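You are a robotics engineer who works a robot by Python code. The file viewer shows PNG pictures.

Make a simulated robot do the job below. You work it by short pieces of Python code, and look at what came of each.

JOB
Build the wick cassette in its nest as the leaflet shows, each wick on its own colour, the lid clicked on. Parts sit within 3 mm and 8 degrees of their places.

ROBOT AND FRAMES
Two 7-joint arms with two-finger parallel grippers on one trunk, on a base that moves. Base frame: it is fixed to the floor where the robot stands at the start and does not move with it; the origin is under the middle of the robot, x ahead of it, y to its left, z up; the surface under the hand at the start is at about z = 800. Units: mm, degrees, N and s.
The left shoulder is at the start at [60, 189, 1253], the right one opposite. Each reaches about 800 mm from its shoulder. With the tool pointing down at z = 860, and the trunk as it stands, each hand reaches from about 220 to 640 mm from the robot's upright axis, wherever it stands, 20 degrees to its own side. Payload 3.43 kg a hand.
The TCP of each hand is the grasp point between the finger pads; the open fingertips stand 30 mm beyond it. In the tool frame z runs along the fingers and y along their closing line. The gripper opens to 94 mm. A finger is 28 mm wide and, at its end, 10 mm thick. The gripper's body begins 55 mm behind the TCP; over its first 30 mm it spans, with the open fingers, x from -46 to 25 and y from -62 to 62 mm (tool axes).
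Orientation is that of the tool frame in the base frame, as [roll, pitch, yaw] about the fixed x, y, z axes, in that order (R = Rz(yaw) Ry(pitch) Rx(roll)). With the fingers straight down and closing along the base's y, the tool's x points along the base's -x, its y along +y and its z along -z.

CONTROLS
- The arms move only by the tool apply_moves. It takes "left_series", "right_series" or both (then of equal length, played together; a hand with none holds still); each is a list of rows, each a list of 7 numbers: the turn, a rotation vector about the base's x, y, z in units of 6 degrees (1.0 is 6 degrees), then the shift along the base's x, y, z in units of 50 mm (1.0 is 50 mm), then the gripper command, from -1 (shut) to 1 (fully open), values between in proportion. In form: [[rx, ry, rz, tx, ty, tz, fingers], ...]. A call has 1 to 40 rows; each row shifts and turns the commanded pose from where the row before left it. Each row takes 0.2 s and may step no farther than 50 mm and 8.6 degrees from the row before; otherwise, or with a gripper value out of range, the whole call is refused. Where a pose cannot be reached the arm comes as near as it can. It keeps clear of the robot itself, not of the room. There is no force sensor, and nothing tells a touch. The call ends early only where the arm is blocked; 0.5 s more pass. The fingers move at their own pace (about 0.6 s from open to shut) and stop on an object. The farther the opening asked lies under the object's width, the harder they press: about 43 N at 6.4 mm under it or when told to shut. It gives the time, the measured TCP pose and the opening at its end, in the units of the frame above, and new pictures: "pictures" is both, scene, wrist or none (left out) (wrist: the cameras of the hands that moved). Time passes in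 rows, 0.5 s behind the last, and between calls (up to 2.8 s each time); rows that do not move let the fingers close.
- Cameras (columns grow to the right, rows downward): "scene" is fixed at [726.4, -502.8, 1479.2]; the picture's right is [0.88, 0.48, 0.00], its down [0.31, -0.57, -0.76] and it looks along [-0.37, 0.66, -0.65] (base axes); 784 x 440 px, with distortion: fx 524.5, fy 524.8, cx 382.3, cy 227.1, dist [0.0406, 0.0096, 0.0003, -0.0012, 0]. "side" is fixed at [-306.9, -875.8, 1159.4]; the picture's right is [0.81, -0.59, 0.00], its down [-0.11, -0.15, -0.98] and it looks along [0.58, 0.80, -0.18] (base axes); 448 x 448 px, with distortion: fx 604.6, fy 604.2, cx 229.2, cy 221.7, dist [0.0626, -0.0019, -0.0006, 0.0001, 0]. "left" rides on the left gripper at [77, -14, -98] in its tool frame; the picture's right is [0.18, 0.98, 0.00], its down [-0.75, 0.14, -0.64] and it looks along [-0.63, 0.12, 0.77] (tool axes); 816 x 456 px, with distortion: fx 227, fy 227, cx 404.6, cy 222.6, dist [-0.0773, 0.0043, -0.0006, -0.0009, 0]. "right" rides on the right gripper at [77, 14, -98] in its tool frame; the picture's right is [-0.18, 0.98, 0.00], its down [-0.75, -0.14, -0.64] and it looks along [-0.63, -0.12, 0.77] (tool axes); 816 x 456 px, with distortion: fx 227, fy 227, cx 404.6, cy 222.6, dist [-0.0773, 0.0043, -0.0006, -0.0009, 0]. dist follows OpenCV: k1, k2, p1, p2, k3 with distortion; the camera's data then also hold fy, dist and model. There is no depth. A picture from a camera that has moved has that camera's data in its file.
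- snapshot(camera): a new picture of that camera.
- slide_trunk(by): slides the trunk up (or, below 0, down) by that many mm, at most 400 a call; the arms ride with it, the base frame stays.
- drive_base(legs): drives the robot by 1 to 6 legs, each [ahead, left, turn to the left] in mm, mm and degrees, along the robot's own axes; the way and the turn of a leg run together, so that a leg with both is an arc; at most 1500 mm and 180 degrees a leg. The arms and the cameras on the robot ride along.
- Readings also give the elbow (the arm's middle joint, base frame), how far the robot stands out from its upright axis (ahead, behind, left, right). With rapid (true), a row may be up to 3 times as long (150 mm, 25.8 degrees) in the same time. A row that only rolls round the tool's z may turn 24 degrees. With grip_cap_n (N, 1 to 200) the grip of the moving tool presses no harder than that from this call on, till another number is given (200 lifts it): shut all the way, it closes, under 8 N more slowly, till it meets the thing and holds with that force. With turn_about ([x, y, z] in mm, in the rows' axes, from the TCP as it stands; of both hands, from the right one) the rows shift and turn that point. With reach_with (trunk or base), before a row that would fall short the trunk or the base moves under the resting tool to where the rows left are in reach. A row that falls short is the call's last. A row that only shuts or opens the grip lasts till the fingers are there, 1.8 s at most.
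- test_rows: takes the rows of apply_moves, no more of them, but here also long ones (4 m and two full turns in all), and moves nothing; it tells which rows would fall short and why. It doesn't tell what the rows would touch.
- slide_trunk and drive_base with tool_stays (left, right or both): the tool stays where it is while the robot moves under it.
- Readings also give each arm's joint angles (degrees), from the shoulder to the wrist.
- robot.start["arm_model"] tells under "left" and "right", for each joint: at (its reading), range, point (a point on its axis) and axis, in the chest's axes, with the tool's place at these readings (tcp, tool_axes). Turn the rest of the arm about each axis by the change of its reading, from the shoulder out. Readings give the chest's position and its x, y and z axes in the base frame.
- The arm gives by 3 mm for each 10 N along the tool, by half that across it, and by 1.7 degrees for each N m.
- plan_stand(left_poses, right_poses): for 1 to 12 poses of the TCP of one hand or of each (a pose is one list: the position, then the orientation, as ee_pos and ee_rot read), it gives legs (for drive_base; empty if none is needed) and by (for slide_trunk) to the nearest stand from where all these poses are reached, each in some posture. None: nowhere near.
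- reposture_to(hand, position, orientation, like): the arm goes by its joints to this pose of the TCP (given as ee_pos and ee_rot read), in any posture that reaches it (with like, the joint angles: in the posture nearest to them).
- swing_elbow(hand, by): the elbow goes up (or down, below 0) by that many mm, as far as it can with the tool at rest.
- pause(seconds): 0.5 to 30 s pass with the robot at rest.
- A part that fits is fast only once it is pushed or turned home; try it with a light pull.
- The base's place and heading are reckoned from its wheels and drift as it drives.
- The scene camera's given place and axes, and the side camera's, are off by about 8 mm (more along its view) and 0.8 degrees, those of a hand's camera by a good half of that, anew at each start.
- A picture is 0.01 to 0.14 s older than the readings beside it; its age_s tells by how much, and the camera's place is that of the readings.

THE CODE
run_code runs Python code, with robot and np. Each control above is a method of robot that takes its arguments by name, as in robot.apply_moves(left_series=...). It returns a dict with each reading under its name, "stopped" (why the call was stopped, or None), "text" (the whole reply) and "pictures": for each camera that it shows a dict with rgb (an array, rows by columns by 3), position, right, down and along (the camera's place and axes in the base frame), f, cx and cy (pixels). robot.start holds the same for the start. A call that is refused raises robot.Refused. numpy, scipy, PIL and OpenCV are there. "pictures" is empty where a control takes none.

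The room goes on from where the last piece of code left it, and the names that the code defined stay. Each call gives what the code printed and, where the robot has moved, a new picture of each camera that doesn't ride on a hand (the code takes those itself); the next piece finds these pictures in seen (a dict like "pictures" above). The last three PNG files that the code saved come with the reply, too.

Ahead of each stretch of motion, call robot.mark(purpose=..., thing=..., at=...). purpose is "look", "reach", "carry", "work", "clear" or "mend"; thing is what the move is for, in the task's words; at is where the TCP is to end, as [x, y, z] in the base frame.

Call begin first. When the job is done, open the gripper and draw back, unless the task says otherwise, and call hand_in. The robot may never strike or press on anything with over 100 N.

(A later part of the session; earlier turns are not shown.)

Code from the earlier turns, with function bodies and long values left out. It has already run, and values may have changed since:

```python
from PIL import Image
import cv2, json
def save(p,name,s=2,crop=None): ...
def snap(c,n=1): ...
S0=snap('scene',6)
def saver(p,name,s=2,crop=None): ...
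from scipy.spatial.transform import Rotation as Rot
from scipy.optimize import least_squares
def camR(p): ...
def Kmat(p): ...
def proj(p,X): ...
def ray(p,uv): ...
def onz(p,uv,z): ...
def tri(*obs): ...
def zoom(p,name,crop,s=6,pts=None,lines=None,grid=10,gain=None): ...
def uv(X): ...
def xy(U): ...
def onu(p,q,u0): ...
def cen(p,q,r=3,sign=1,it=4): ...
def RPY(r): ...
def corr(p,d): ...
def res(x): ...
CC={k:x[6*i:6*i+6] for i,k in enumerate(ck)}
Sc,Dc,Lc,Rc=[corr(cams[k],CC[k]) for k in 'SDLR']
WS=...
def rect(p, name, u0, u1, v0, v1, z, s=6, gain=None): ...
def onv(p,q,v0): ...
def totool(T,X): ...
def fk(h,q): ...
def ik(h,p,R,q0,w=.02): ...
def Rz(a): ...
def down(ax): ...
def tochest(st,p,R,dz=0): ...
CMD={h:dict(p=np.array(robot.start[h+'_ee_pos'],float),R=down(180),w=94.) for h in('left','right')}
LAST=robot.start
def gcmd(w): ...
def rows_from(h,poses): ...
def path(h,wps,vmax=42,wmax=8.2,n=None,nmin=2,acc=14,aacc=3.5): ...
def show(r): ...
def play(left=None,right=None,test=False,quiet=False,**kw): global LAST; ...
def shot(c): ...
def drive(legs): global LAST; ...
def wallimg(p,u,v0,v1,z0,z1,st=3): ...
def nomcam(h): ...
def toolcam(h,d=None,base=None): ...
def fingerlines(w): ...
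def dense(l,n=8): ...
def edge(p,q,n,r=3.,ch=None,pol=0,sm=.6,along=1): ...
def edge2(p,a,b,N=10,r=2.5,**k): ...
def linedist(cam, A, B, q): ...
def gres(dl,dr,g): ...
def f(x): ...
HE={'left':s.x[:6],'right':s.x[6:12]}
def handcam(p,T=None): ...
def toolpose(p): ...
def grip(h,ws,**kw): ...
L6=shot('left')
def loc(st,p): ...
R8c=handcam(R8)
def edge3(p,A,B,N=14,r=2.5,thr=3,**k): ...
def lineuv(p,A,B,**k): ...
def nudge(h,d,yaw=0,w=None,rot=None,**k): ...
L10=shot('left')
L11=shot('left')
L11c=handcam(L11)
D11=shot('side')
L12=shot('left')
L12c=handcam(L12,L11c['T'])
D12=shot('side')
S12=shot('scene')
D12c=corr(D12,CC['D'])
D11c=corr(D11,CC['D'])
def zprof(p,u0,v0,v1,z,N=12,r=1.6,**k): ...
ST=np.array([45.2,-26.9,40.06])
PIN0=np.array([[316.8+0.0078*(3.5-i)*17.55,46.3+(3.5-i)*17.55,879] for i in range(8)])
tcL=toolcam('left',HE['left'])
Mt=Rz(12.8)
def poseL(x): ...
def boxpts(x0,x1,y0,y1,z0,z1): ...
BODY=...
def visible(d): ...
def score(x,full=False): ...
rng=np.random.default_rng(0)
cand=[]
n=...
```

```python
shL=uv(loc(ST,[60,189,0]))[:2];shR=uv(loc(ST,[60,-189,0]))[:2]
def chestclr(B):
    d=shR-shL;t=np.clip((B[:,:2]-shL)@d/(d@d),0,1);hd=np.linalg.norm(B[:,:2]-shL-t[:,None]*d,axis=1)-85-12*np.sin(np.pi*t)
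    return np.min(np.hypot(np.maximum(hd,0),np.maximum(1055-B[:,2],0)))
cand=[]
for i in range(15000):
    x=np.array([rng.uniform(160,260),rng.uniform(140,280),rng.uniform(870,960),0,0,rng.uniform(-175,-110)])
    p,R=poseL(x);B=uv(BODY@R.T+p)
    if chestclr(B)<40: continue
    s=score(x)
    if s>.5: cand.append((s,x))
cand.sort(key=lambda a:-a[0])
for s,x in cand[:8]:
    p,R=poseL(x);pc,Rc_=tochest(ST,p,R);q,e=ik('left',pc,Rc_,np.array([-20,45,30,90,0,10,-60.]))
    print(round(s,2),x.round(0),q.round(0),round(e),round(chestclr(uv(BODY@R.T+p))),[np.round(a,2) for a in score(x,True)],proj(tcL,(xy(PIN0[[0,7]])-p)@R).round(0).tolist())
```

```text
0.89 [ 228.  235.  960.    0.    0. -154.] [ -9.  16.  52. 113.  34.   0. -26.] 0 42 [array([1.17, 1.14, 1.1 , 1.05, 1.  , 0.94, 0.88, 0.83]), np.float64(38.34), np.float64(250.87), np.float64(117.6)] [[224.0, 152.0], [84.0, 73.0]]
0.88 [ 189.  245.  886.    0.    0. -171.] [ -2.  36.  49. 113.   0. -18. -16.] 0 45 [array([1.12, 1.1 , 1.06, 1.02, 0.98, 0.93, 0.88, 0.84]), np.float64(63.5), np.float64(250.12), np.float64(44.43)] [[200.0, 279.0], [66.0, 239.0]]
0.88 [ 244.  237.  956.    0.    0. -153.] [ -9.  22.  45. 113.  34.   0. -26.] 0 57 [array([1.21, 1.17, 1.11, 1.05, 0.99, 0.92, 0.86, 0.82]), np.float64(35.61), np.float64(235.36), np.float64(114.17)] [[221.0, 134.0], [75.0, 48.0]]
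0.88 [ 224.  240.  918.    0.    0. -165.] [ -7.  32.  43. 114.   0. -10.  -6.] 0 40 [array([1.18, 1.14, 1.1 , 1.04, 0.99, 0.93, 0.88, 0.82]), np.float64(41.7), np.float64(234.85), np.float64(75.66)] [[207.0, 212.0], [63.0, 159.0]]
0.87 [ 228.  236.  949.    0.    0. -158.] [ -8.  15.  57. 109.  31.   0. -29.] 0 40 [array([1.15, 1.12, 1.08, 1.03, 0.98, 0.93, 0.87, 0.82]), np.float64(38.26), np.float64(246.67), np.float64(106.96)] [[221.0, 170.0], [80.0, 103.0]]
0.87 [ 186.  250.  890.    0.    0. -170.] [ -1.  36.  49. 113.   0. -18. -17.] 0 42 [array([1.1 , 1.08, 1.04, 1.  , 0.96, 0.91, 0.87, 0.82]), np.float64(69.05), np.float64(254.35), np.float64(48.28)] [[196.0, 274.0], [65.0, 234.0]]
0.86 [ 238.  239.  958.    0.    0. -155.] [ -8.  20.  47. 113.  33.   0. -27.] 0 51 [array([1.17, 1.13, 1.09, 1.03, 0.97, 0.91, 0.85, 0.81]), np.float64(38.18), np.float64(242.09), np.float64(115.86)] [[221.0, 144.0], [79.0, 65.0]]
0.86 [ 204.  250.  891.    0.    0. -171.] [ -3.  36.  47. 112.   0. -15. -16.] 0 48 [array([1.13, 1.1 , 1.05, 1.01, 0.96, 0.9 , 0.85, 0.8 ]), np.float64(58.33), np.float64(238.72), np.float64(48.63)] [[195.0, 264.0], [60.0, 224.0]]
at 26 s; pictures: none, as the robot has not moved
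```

```python
def section(a,b,hw,ft=1.0,sag=None,n=6):
    """wick-like section, +x to the apex. a: hole->apex flat, b: hole->arc, hw: half width, ft: half width of apex flat, sag: arc sagitta"""
    if sag is None: sag=.32*hw
    t=np.linspace(1,-1,n+1);Rr=(hw*hw+sag*sag)/(2*sag);ph=np.arcsin(min(hw/Rr,1))*t
    arc=np.c_[-b+Rr-Rr*np.cos(ph),Rr*np.sin(ph)]
    return np.vstack([[a,ft],arc,[a,-ft]])  # ccw
def rayblock(c,X,boxes):
    """boxes: list of (T=(p,R),lo,hi). True where segment c->X passes a box"""
    out=np.zeros(len(X),bool)
    for (p,R),lo,hi in boxes:
        o=(c-p)@R;d=(X-c)@R;d=np.where(np.abs(d)<1e-9,1e-9,d);t1=(np.array(lo)-o)/d;t2=(np.array(hi)-o)/d
        tn=np.minimum(t1,t2).max(1);tf=np.maximum(t1,t2).min(1);out|=(tn<tf)&(tn<1)&(tf>0)
    return out
def handboxes(T,w,m=.6):
    return [(T,(-14-m,w/2-m,-55),(14+m,w/2+15,30+m)),(T,(-14-m,-w/2-15,-55),(14+m,-w/2+m,30+m)),(T,(-26,-49,-120),(26,49,-54))]
def prismpose(c,yaw,tx=0,ty=0): return (np.array(c,float),Rot.from_rotvec(np.radians([tx,ty,0])).as_matrix()@Rz(yaw))
def samples(cam,sec,H,pose,step=1.5,use='tsb',through=False):
    """sample descriptors (i,j,f,k0,k1) on visible edges of a prism whose top centre is pose[0]"""
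    c=(cam['position']-pose[0])@pose[1];n=len(sec);E=np.roll(sec,-1,0)-sec;N=np.c_[E[:,1],-E[:,0]];front=((c[:2]-sec)*N).sum(1)>0;L=np.linalg.norm(E,axis=1);S=[]
    for i in range(n):
        if i==n-1 and L[i]<3.5: fs=[.5]
        elif L[i]>8: fs=np.linspace(.14,.86,int(L[i]*.72/step)+1)
        else: fs=[.6] if i==1 else ([.4] if i==n-3 else [.25,.75])
        for f in fs:
            if 't' in use or ('o' in use and not front[i]): S.append((i,f,0.,0,'T' if front[i] else 't'))
            if 'b' in use and (front[i] or through): S.append((i,f,1.,0,'b' if front[i] else 'B'))
        if 's' in use and front[i]!=front[i-1]:
            for z in np.linspace(.08,.92,int(H/step/2)): S.append((i,0.,z,1,'s'))
    return S
def spts(S,sec,H,pose):
    i=np.array([s[0] for s in S]);f=np.array([s[1] for s in S])[:,None];z=np.array([s[2] for s in S]);vert=np.array([s[3] for s in S])[:,None]
    E=np.roll(sec,-1,0)-sec;P=np.c_[sec[i]+f*E[i],-z*H];D=np.where(vert,[0,0,1.],np.c_[E[i]/np.linalg.norm(E[i],axis=1)[:,None],np.zeros(len(i))])
    return P@pose[1].T+pose[0],D@pose[1].T
def nrm(cam,X,D):
    q=proj(cam,X);t=proj(cam,X+D*.1)-q;t/=np.linalg.norm(t,axis=1)[:,None];return q,np.c_[-t[:,1],t[:,0]]
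def fitprism(views,model,x0,sig,rs=(3,2,1.5),thr=4,extra=None,verbose=False):
    """views: list of dict(cam,use,boxes,hole,w). model(x,k)->(sec,H,pose)"""
    x=np.array(x0,float);x0=x.copy();sig=np.array(sig,float)
    for r in rs:
        ob=[]
        for k,V in enumerate(views):
            cam=V['cam'];sec,H,pose=model(x,k);S=samples(cam,sec,H,pose,V.get('step',1.5),V.get('use','tsb'),V.get('through',False));X,D=spts(S,sec,H,pose)
            ok=~rayblock(cam['position'],X,V.get('boxes',[]));q,n=nrm(cam,X,D);hh,ww=cam['rgb'].shape[:2];ok&=(q[:,0]>4)&(q[:,0]<ww-5)&(q[:,1]>4)&(q[:,1]<hh-5)
            S=[s for s,o in zip(S,ok) if o];e,st=edge(cam,q[ok],n[ok],r*V.get('rs',1),ch=V.get('ch'),sm=V.get('sm',.6));m=st>V.get('thr',thr)
            S=[s for s,o in zip(S,m) if o];hq=None
            if V.get('hole'): hq=cen(cam,proj(cam,pose[0])[0],V['hole'],-1)
            ob.append((S,e[m],n[ok][m],hq))
        def f(x,det=False):
            R_=[]
            for k,(V,(S,e,n,hq)) in enumerate(zip(views,ob)):
                sec,H,pose=model(x,k);w=V.get('w',1)
                R_.append(((proj(V['cam'],spts(S,sec,H,pose)[0])-e)*n).sum(1)/.35*w*np.array([.6 if s[4] in 'TB' else 1 for s in S]) if S else np.zeros(0))
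                if hq is not None: R_.append((proj(V['cam'],pose[0])[0]-hq)/.25*w)
            if det: return R_
            return np.concatenate(R_+[(x-x0)/sig]+([extra(x)] if extra else []))
        s=least_squares(f,x,loss='cauchy',f_scale=1.5,x_scale=np.minimum(sig,1));x=s.x
    cov=np.linalg.inv(s.jac.T@s.jac)
    return x,np.sqrt(np.diag(cov)),ob,s.cost
def drawprism(cam,sec,H,pose):
    T=np.c_[sec,np.zeros(len(sec))];B=T-[0,0,H];W=lambda P:proj(cam,np.array(P)@pose[1].T+pose[0])
    return [W(np.vstack([T,T[:1]])),W(np.vstack([B,B[:1]]))]+[W([T[i],B[i]]) for i in(0,1,len(sec)-2,len(sec)-1)]
A0={'g2':113,'y2':95,'r2':228,'g1':153,'r1':147,'y1':235,'p1':150,'p2':130};WK={};lines=[]
for k,(a,b) in WS.items():
    c=uv(onz(Sc,cen(S0,a,1.8,-1),844.4))
    mod=lambda x,i:(section(x[3],x[4],x[5]),40,prismpose(xy([x[0],x[1],844.4]),x[2]+12.8))
    x,sd,ob,cst=fitprism([dict(cam=Sc,hole=1.8)],mod,[c[0],c[1],A0[k],8,5.8,9],[2,2,15,1,1,1],rs=(2,1.5,1.2))
    WK[k]=x;print(k,x,sd[2].round(1));lines+=drawprism(Sc,*mod(x,0))
zoom(S0,'a.png',(415,325,555,420),11,lines=lines)
```

```text
r1 [ 539.76 -180.26  139.98    7.84    6.28    9.41] 2.1
g1 [ 573.66 -155.04  151.22    7.58    6.34    9.26] 2.1
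g2 [ 684.65 -153.5   115.2     7.48    6.47    9.35] 1.7
y1 [ 551.91 -219.73  242.91    7.79    6.39    9.38] 1.7
p1 [ 589.81 -222.52  139.24    7.69    6.04    9.4 ] 1.7
r2 [ 625.55 -191.64  242.97    7.49    6.13    9.23] 1.8
p2 [ 658.92 -227.18  128.78    8.86    5.5     8.26] 2.1
y2 [ 692.44 -195.86   99.37    7.46    5.88    9.33] 1.9
at 26 s; pictures: a.png
```

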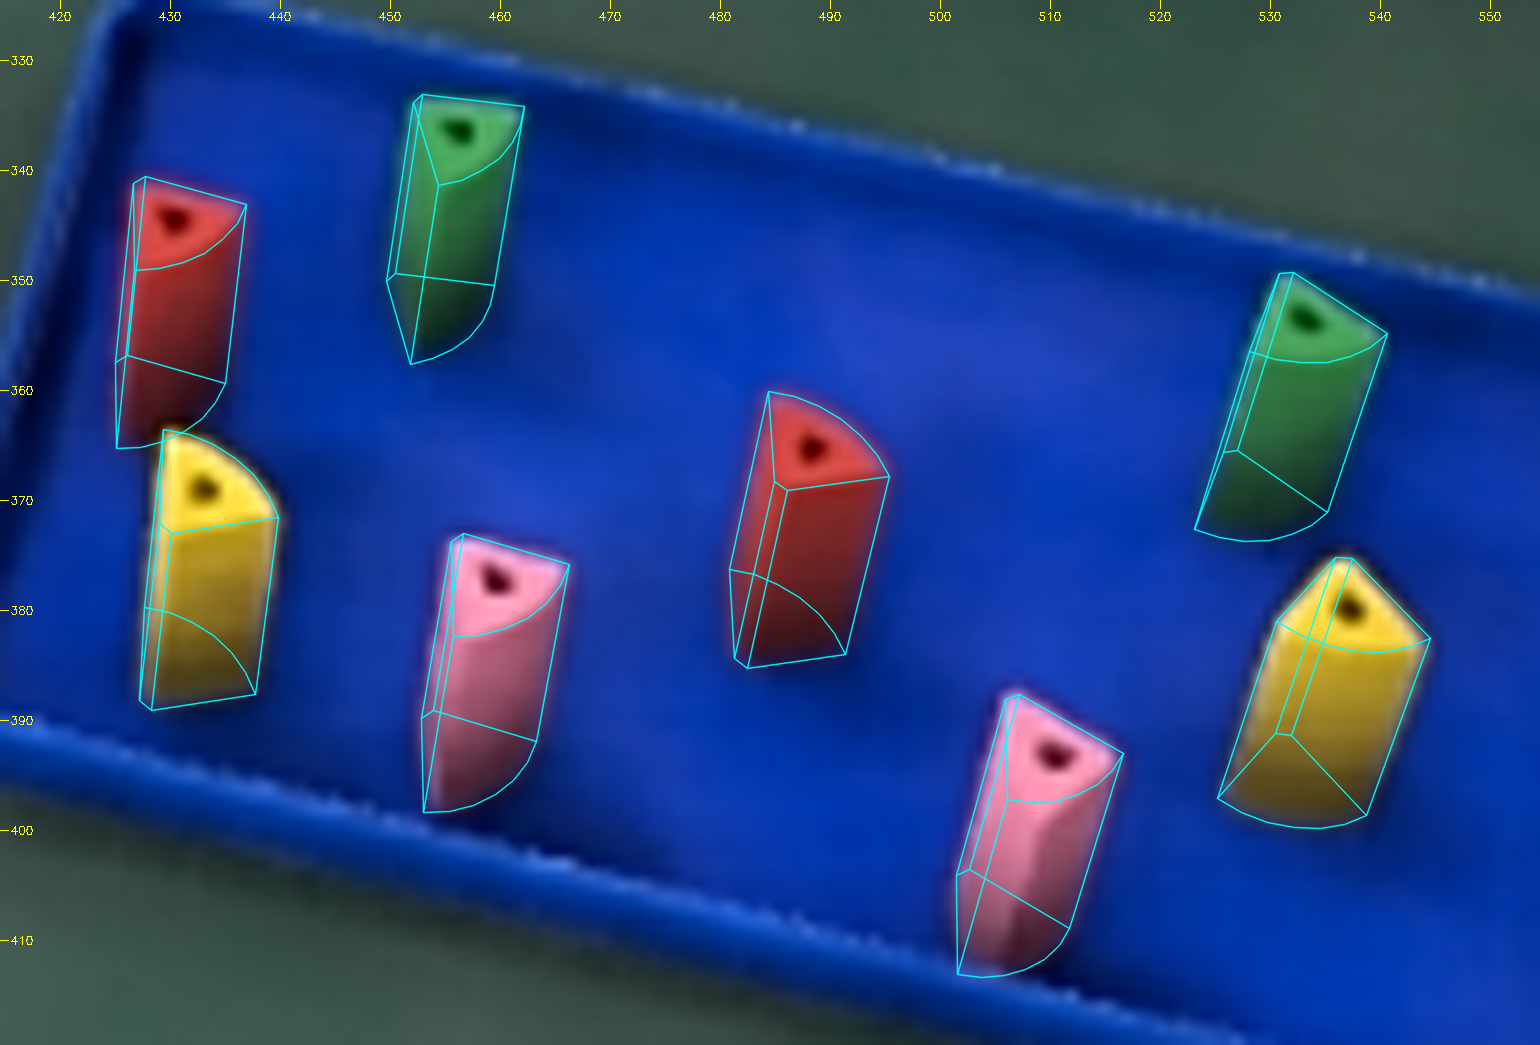

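```python
lines=[]
for k,(a,b) in WS.items():
    c=uv(onz(Sc,cen(S0,a,1.8,-1),844.4));out=[]
    mod=lambda x,i:(section(7.6,6.2,9.3),40,prismpose(xy([x[0],x[1],844.4]),x[2]+12.8))
    for y0 in range(0,360,30):
        x,sd,ob,cst=fitprism([dict(cam=Sc,hole=1.8)],mod,[c[0],c[1],y0],[1,1,20],rs=(2,1.5,1.2))
        out.append(((cst+1.5*(60-len(ob[0][0])))/60,x))
    out.sort(key=lambda a:a[0]);x=out[0][1];WK[k]=x;print(k,[(round(o[0],2),round(o[1][2]%360)) for o in out[:6]],x);lines+=drawprism(Sc,*mod(x,0))
zoom(S0,'a.png',(415,325,555,420),11,lines=lines)
rect(R8c,'b.png',520,720,-255,-140,844.4,7)
```

```text
r1 [(np.float64(0.07), 141), (np.float64(0.22), 134), (np.float64(0.26), 144), (np.float64(0.32), 243), (np.float64(0.47), 29), (np.float64(0.53), 273)] [ 539.78 -180.26  140.65]
g1 [(np.float64(0.12), 150), (np.float64(0.15), 152), (np.float64(0.22), 28), (np.float64(0.3), 138), (np.float64(0.48), 18), (np.float64(0.54), 286)] [ 573.66 -155.16  150.49]
g2 [(np.float64(0.04), 118), (np.float64(0.1), 115), (np.float64(0.11), 115), (np.float64(0.2), 227), (np.float64(0.21), 227), (np.float64(0.52), 245)] [ 684.6  -153.74  117.53]
y1 [(np.float64(-0.02), 243), (np.float64(-0.01), 244), (np.float64(0.29), 241), (np.float64(0.4), 129), (np.float64(0.43), 130), (np.float64(0.56), 13)] [ 552.   -219.68  243.5 ]
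p1 [(np.float64(0.09), 139), (np.float64(0.09), 136), (np.float64(0.11), 140), (np.float64(0.39), 14), (np.float64(0.39), 13), (np.float64(0.48), 236)] [ 589.73 -222.4   139.22]
r2 [(np.float64(0.07), 243), (np.float64(0.08), 243), (np.float64(0.1), 242), (np.float64(0.33), 113), (np.float64(0.34), 113), (np.float64(0.62), 137)] [ 625.53 -191.62  242.61]
p2 [(np.float64(0.15), 17), (np.float64(0.15), 17), (np.float64(0.32), 135), (np.float64(0.37), 138), (np.float64(0.47), 225), (np.float64(0.51), 120)] [ 659.15 -227.13   17.27]
y2 [(np.float64(0.09), 99), (np.float64(0.1), 99), (np.float64(0.11), 99), (np.float64(0.4), 237), (np.float64(0.41), 237), (np.float64(0.53), 231)] [ 692.39 -195.66   99.02]
at 26 s; pictures: a.png, b.png
```

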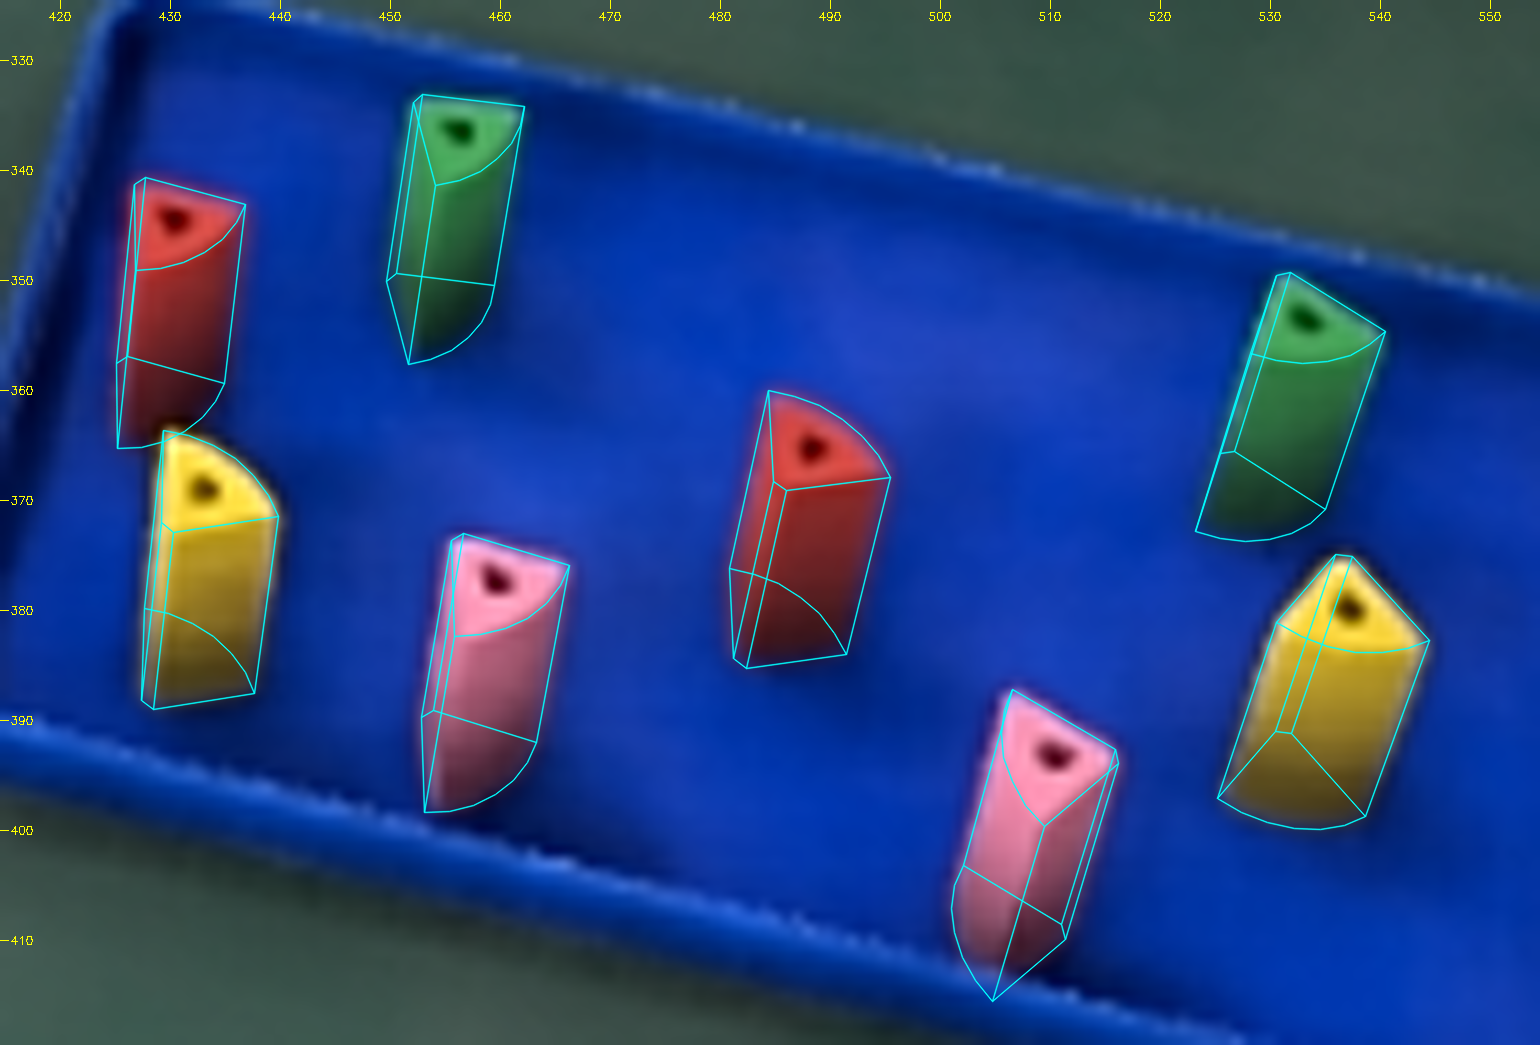

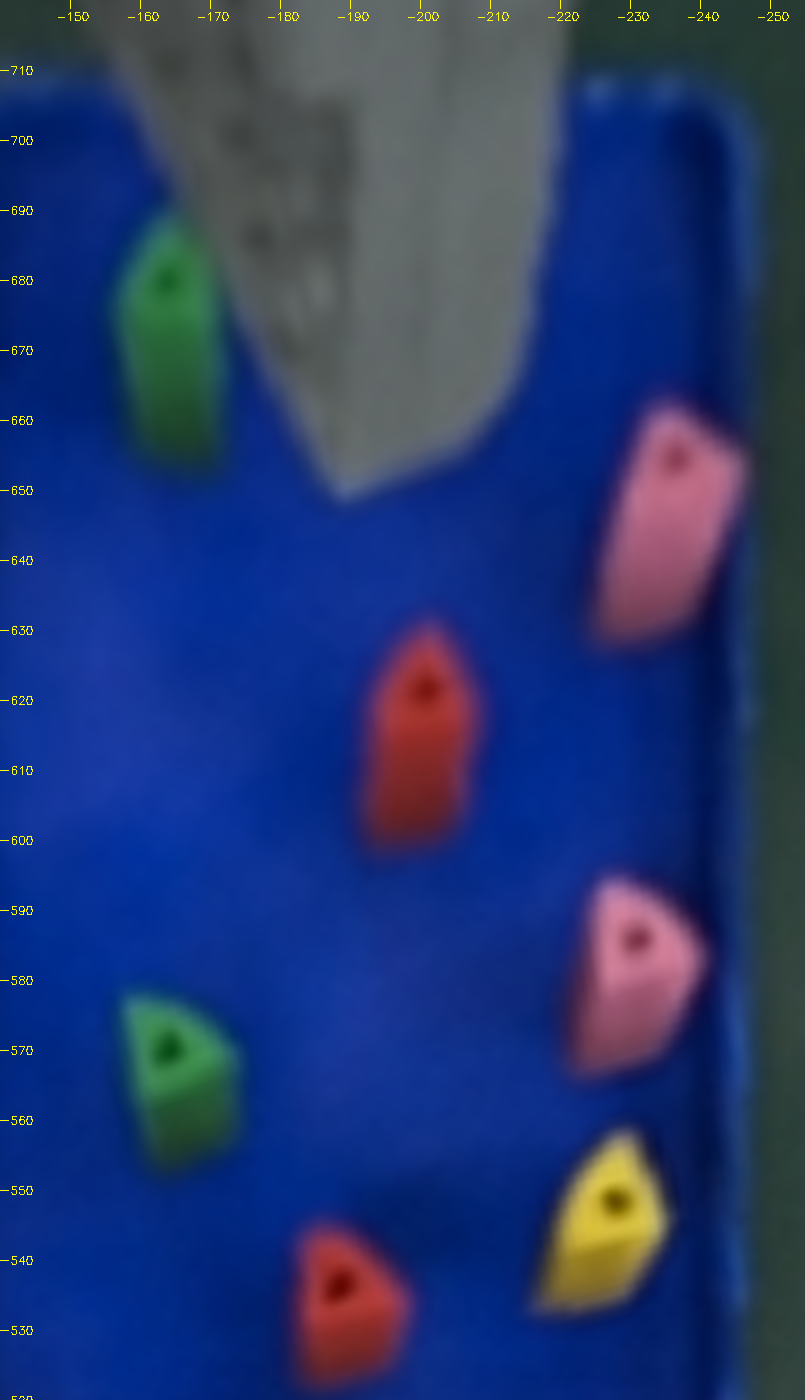

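```python
def dH(H): return down(H+12.8)
def curH(h): 
    x=CMD[h]['R'][:,0];return (np.degrees(np.arctan2(x[1],x[0]))-12.8)%360
def yawv(a): return np.array([0,0,float(a)])
cl=uv(CMD['left']['p']);print(cl,curH('left'),curH('right'))
pl=path('left',[(xy(cl+[0,10,76]),None,None),(xy([218,240,912]),yawv(195-curH('left')),None)],vmax=35,acc=12)
OFFW=np.array([-4.1,-9.0])
def wickgoal(k,z):
    x=WK[k];return xy([x[0]+OFFW[0]+.7*np.cos(np.radians(x[2])),x[1]+OFFW[1]+.7*np.sin(np.radians(x[2])),z])
tr=wickgoal('r2',888)
pr=path('right',[(xy([590,-198,1000]),yawv(-40),35),(tr,yawv(152.6-curH('right')+40),26)],n=len(pl),acc=12)
t=play(left=pl,right=pr,test=True)
for p_,R_,w_ in pl[:8]: print(uv(p_).round(0),round(np.degrees(np.arctan2(R_[1,0],R_[0,0]))-12.8),end=' ')
if 'every row' in t:
    robot.mark(purpose='reach',thing='first red wick (left hand draws back from the base)',at=tr.tolist())
    r=play(left=pl,right=pr)
    L13=shot('left');R13=shot('right');S13=shot('scene');D13=shot('side');save(L13,'a.png');save(R13,'b.png');zoom(R13,'c.png',(360,100,460,220),10,grid=5)
```

```text
[319.35  46.4  841.8 ] 89.13000000000001 207.42566973513004
18 rows: every row is in reach
[319.  47. 850.] 89 [320.  49. 870.] 89 [320.  52. 902.] 89 [316.  72. 918.] 92 [308.  91. 918.] 100 [301. 106. 917.] 108 [293. 120. 917.] 116 [285. 133. 917.] 125 t 30.4 stopped None
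  left uv [216.7 240.7 912. ] -cmd [-1.3  0.7  0. ] rot-cmd [-0.18  0.13  0.2 ] w 46.0 q [-5.9, 22.8, 56.9, 106.7, -0.7, -6.2, -5.6]
  right uv [ 619.2 -203.5  889. ] -cmd [-1.9 -2.3  1. ] rot-cmd [0.  0.  0.2] w 26.8 q [30.4, 57.1, 24.8, 72.7, 0.1, 25.3, 23.9]
at 30 s; pictures: scene, side, a.png, b.png, c.png
```

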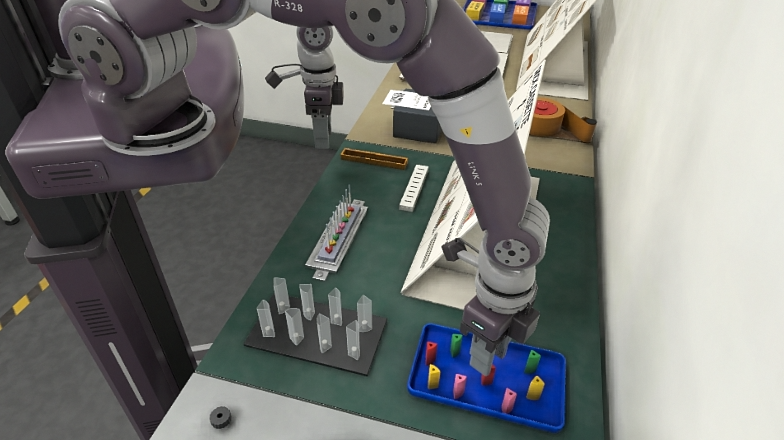

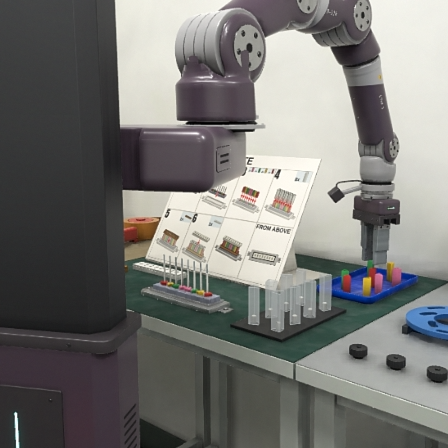

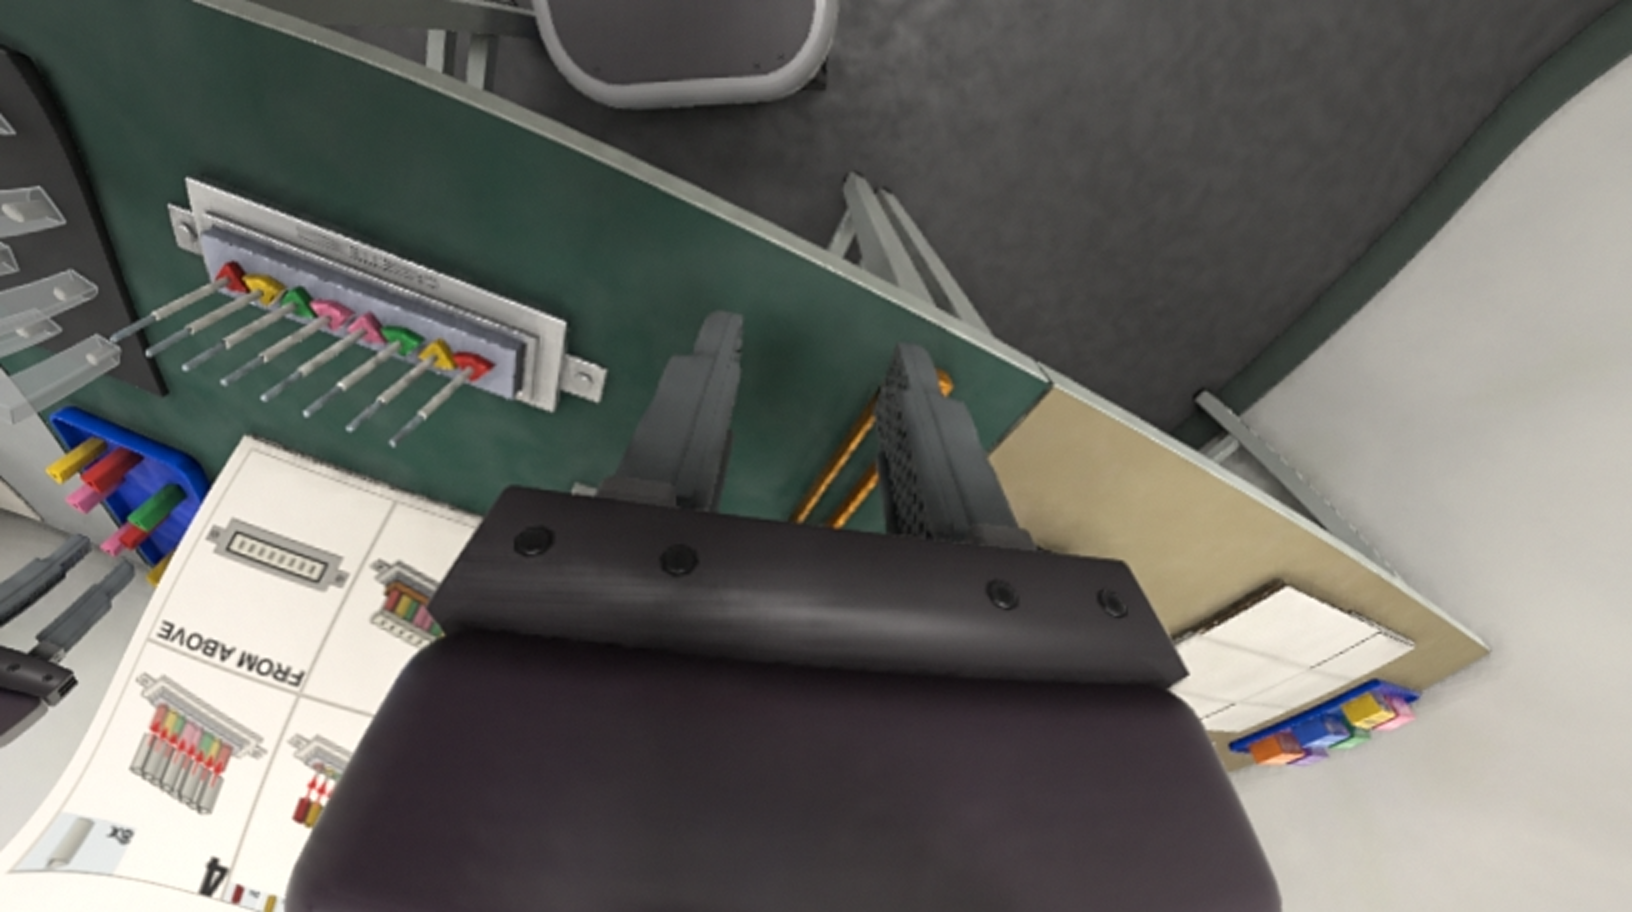

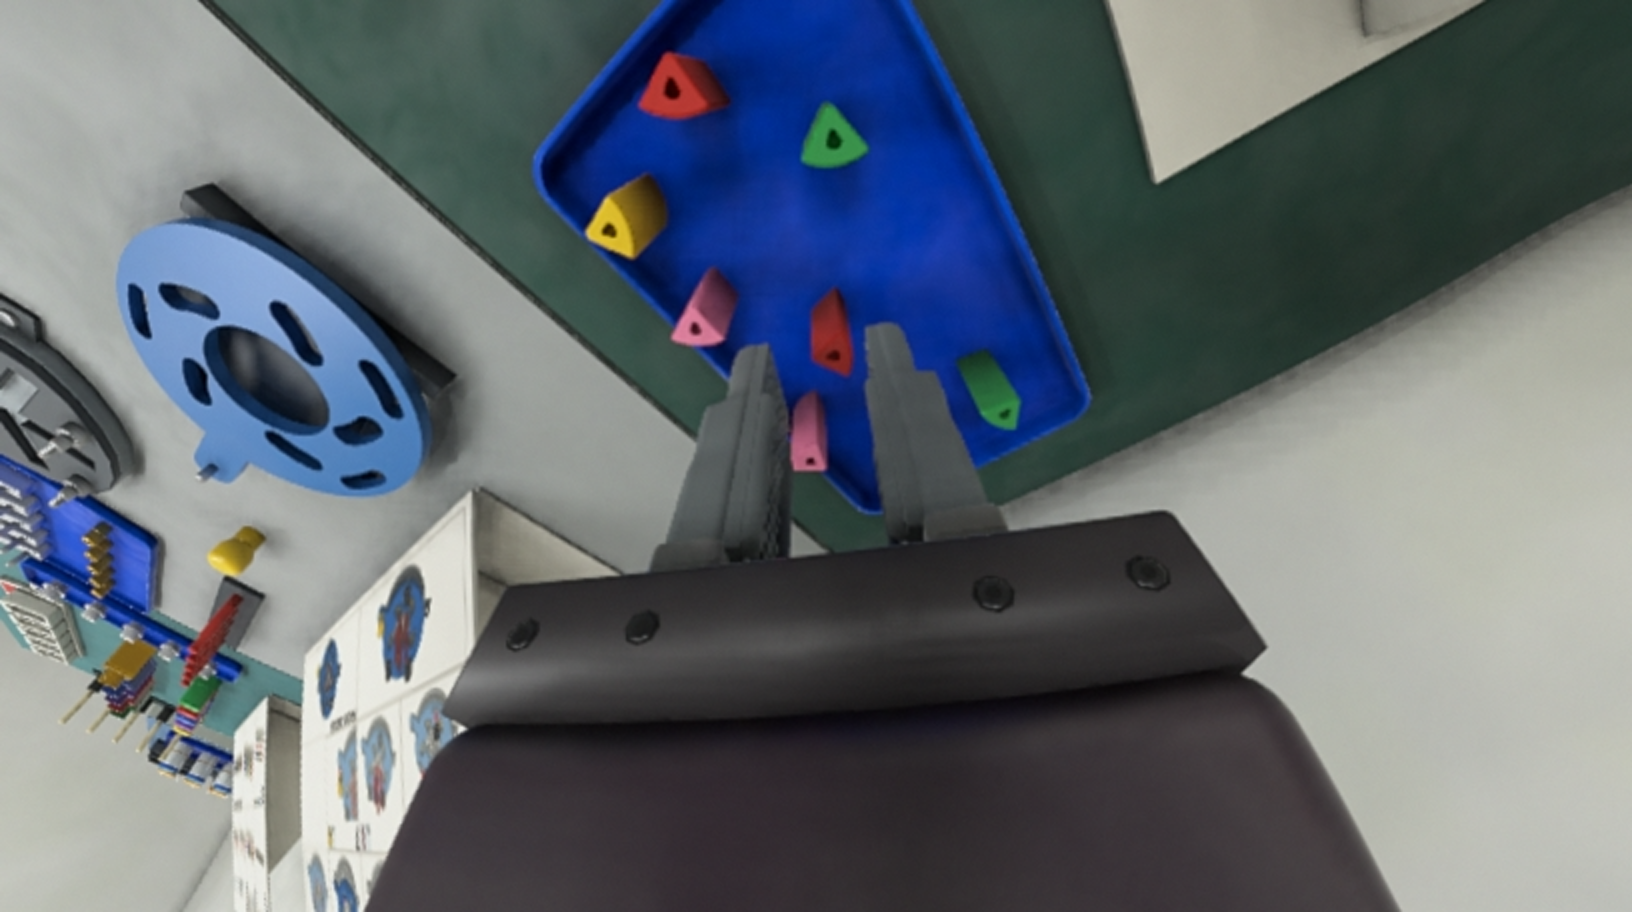

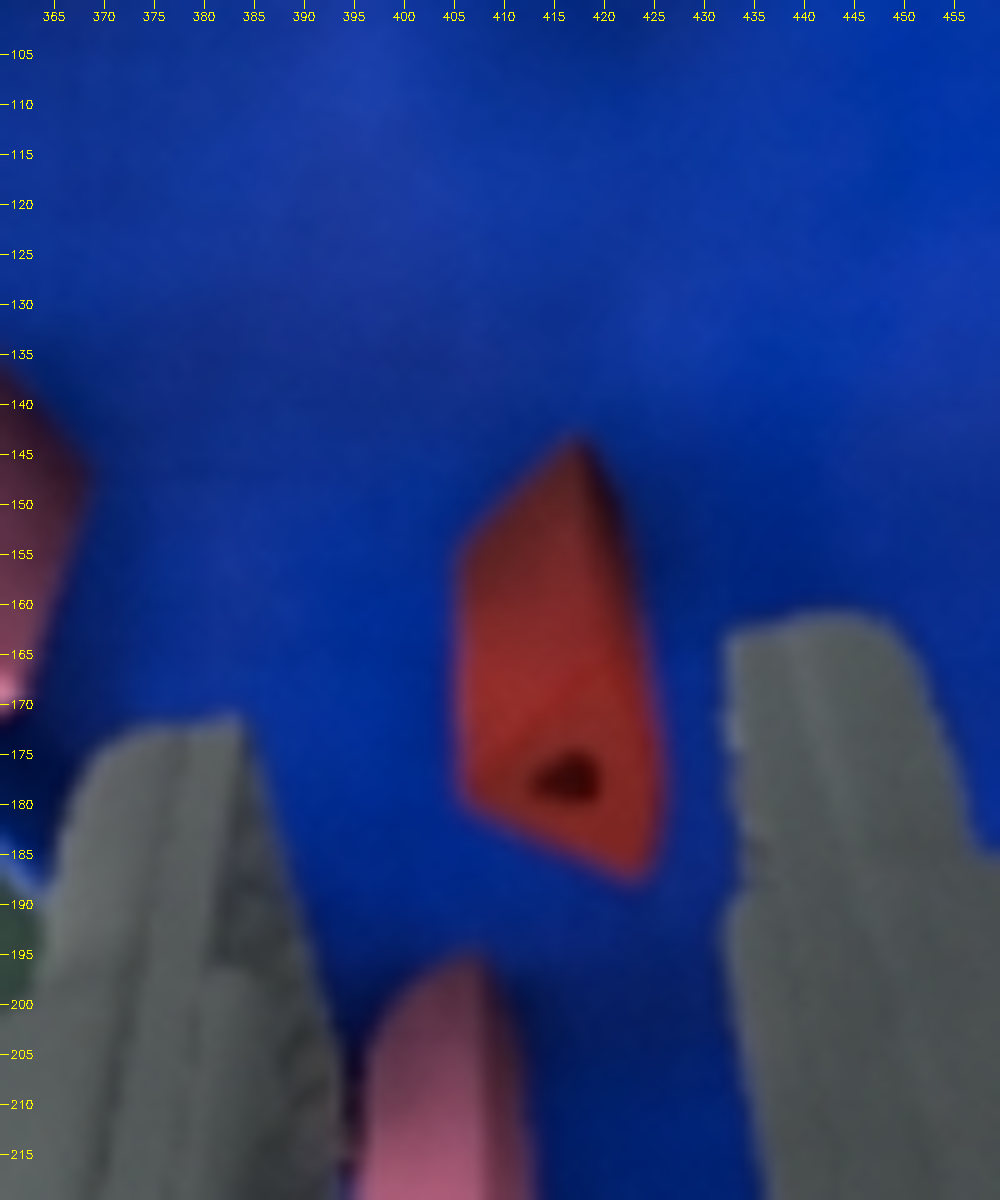

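```python
R13c=handcam(R13);print(uv(R13c['T'][0]))
def rectw(p,k,z=844.4,s=24,R=14,off=None):
    x=WK[k];c=x[:2]+(OFFW if off is None else off);return rect(p,None,c[0]-R,c[0]+R,c[1]-R,c[1]+R,z,s)
Image.fromarray(np.vstack([np.hstack([rectw(R13c,k,s=18) for k in ks]) for ks in(('g1','r1','y1'),('p1','r2','g2'))])).save('a.png')
zoom(L13,'b.png',(45,110,265,230),7,grid=10,gain=(10,1.3))
zoom(L12,'c.png',(395,55,475,205),8,grid=10,gain=(10,1.3))
```

```text
[ 619.08 -202.76  888.88]
at 30 s; pictures: a.png, b.png, c.png
```

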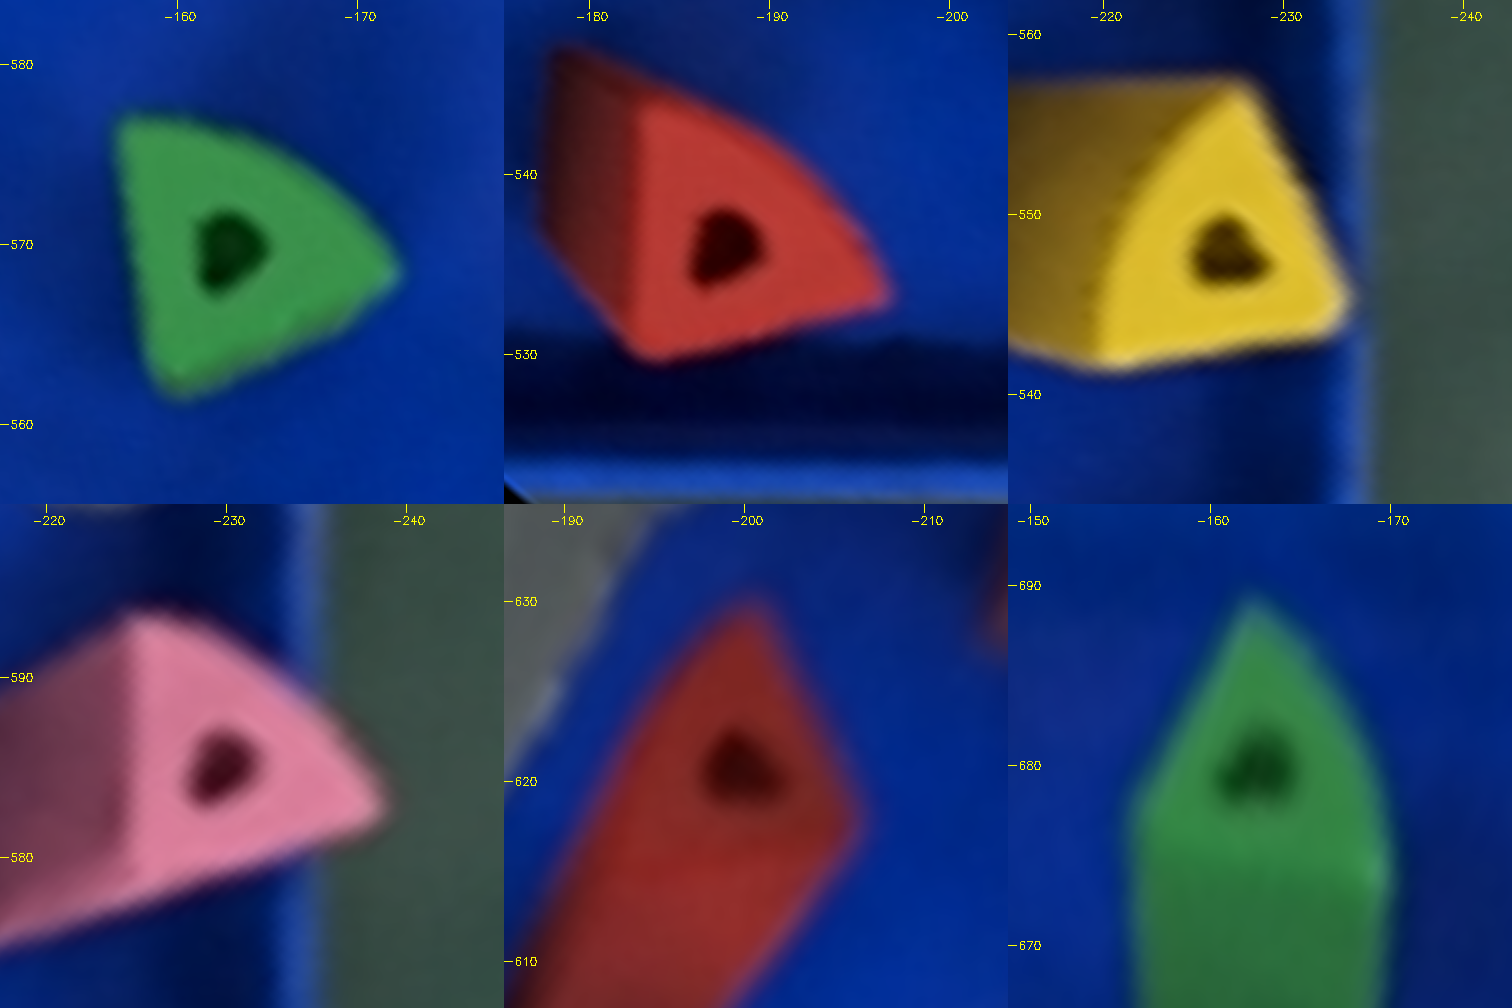

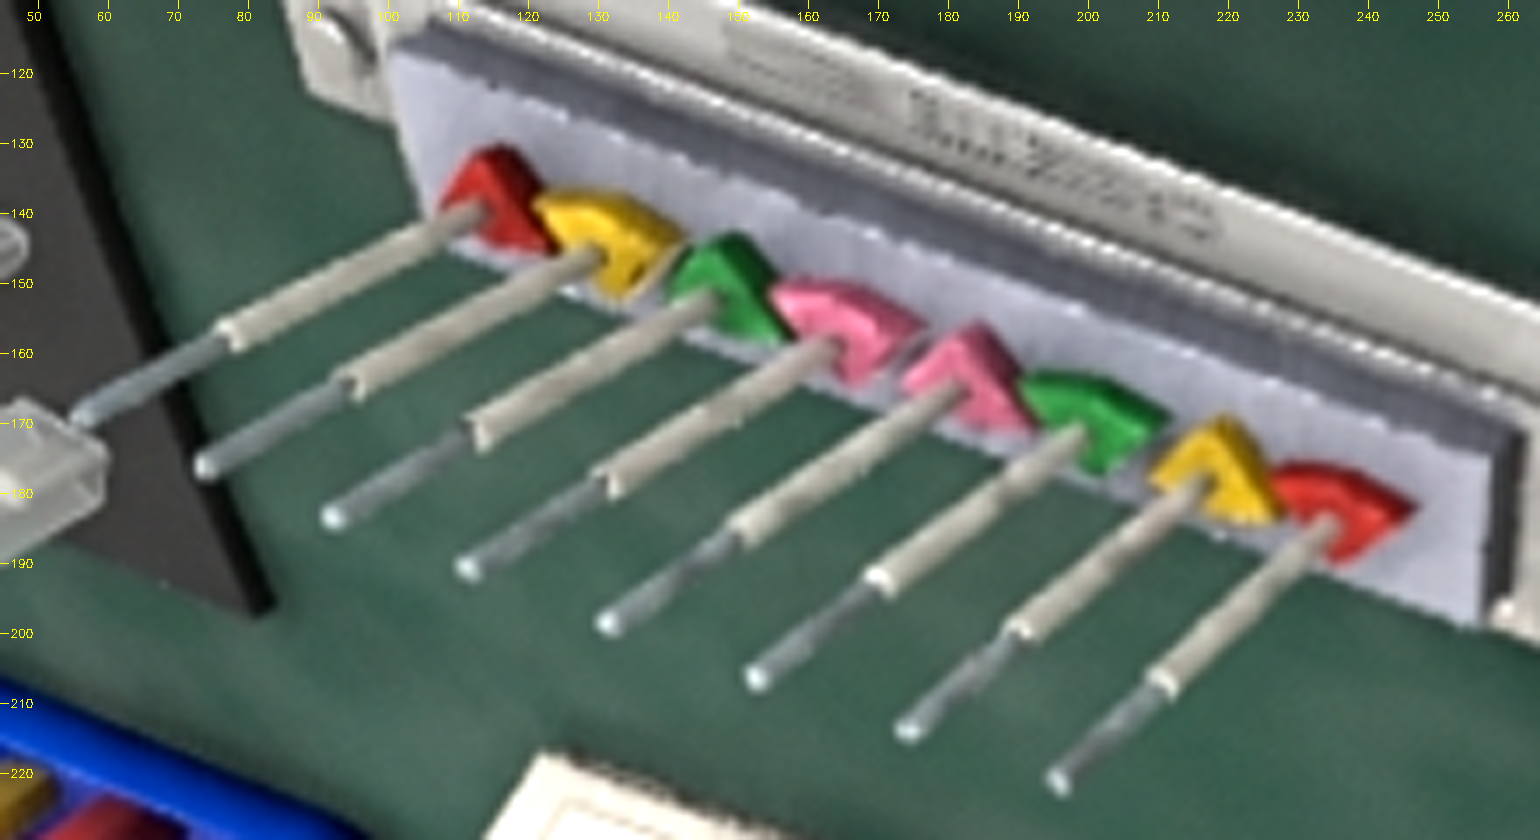

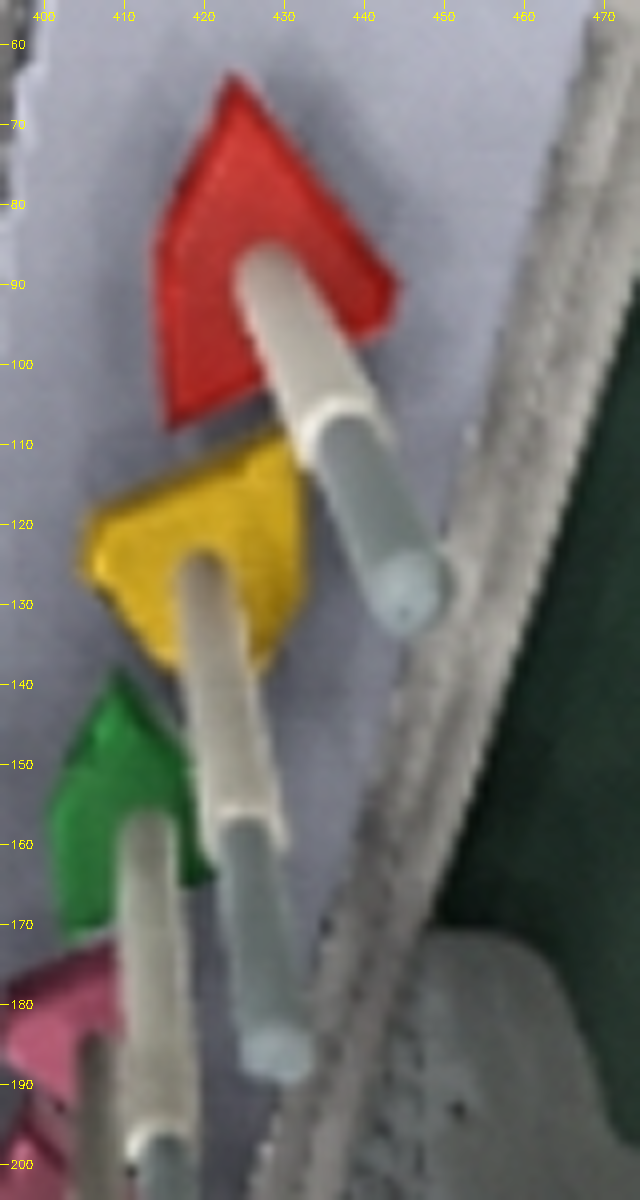

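```python
ks=['g1','r1','y1','p1','r2','g2'];ZW=844.4
bx=handboxes(R13c['T'],26.8)
def modall(x,i): return (section(x[0],6.2,x[1],x[2],x[3]),x[4],prismpose(xy([x[5+3*i],x[6+3*i],ZW]),x[7+3*i]+12.8))
x0=[7.6,9.3,1.1,3,40];sg=[1,1,1,1,2]
for k in ks:
    c=uv(onz(R13c,cen(R13c,proj(R13c,xy([*(WK[k][:2]+OFFW+[-1,1]),ZW]))[0],5,-1),ZW));x0+=[c[0],c[1],WK[k][2]];sg+=[1,1,5]
x,sd,ob,cst=fitprism([dict(cam=R13c,boxes=bx,step=1) for k in ks],modall,x0,sg,rs=(2.5,2,1.5));print(x[:5],sd[:5]);print(x[5:].reshape(-1,3),sd[5:].reshape(-1,3)[:,2]);XA=x
print((x[5:].reshape(-1,3)-np.array([WK[k] for k in ks])))
ims=[];s=40
for i,k in enumerate(ks[:5]):
    sec,H,pose=modall(x,i);yy,xx=np.meshgrid(np.arange(11,-11,-1/s),np.arange(10,-9,-1/s));q=proj(R13c,np.stack([xx,yy,0*xx],-1).reshape(-1,3)@pose[1].T+pose[0]).reshape(*xx.shape,2).astype(np.float32)
    im=cv2.remap(R13['rgb'],q[...,0],q[...,1],cv2.INTER_CUBIC).astype(float);g=im.max(2);g=g/np.median(g[(np.hypot(xx,yy)>3.2)&(np.hypot(xx,yy)<4.2)]);ims.append((im,g))
g=np.mean([a[1] for a in ims[:3]],0)
prof=g[:,440];xs=np.arange(10,-9,-1/s);mid=(1+g.min())/2;ii=np.where((prof<mid)&(np.abs(xs)<4))[0];print('hole x',xs[ii[[0,-1]]])
m=(g<mid)&(np.hypot(xx,yy)<4);dt=cv2.distanceTransform(m.astype(np.uint8),cv2.DIST_L2,5);j=np.unravel_index(dt.argmax(),dt.shape);print('inscribed',xx[j],yy[j],dt.max()/s,'centroid',xx[m].mean(),yy[m].mean(),'y ext',yy[m].min(),yy[m].max())
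im=ims[0][0].astype(np.uint8).copy();cv2.polylines(im,[np.c_[(11-sec[:,1])*s,(10-sec[:,0])*s].astype(np.int32)],True,(255,255,255),1)
Image.fromarray(np.hstack([im,np.repeat(np.clip(g*200,0,255).astype(np.uint8)[...,None],3,2)])).save('a.png')
zoom(R13,'b.png',(280,15,520,245),6,lines=[l for i in range(6) for l in drawprism(R13c,*modall(x,i))])
```

```text
[ 7.69  9.21  0.96  2.56 39.2 ] [0.06 0.03 0.08 0.07 0.19]
[[ 569.59 -162.86  152.73]
 [ 536.02 -187.6   139.9 ]
 [ 547.77 -226.89  242.71]
 [ 584.87 -229.74  142.3 ]
 [ 620.62 -199.55  242.22]
 [ 679.65 -162.79  114.38]] [0.38 0.54 0.58 0.55 0.86 0.72]
[[-4.07 -7.7   2.24]
 [-3.76 -7.33 -0.75]
 [-4.23 -7.21 -0.78]
 [-4.86 -7.34  3.09]
 [-4.91 -7.92 -0.39]
 [-4.95 -9.05 -3.15]]
hole x [ 2.4 -1.9]
inscribed -0.20000000000014495 -0.025000000000156675 1.6977522 centroid 0.0271758108035195 -0.024715623512140163 y ext -1.950000000000184 1.8749999999998703
at 30 s; pictures: a.png, b.png
```

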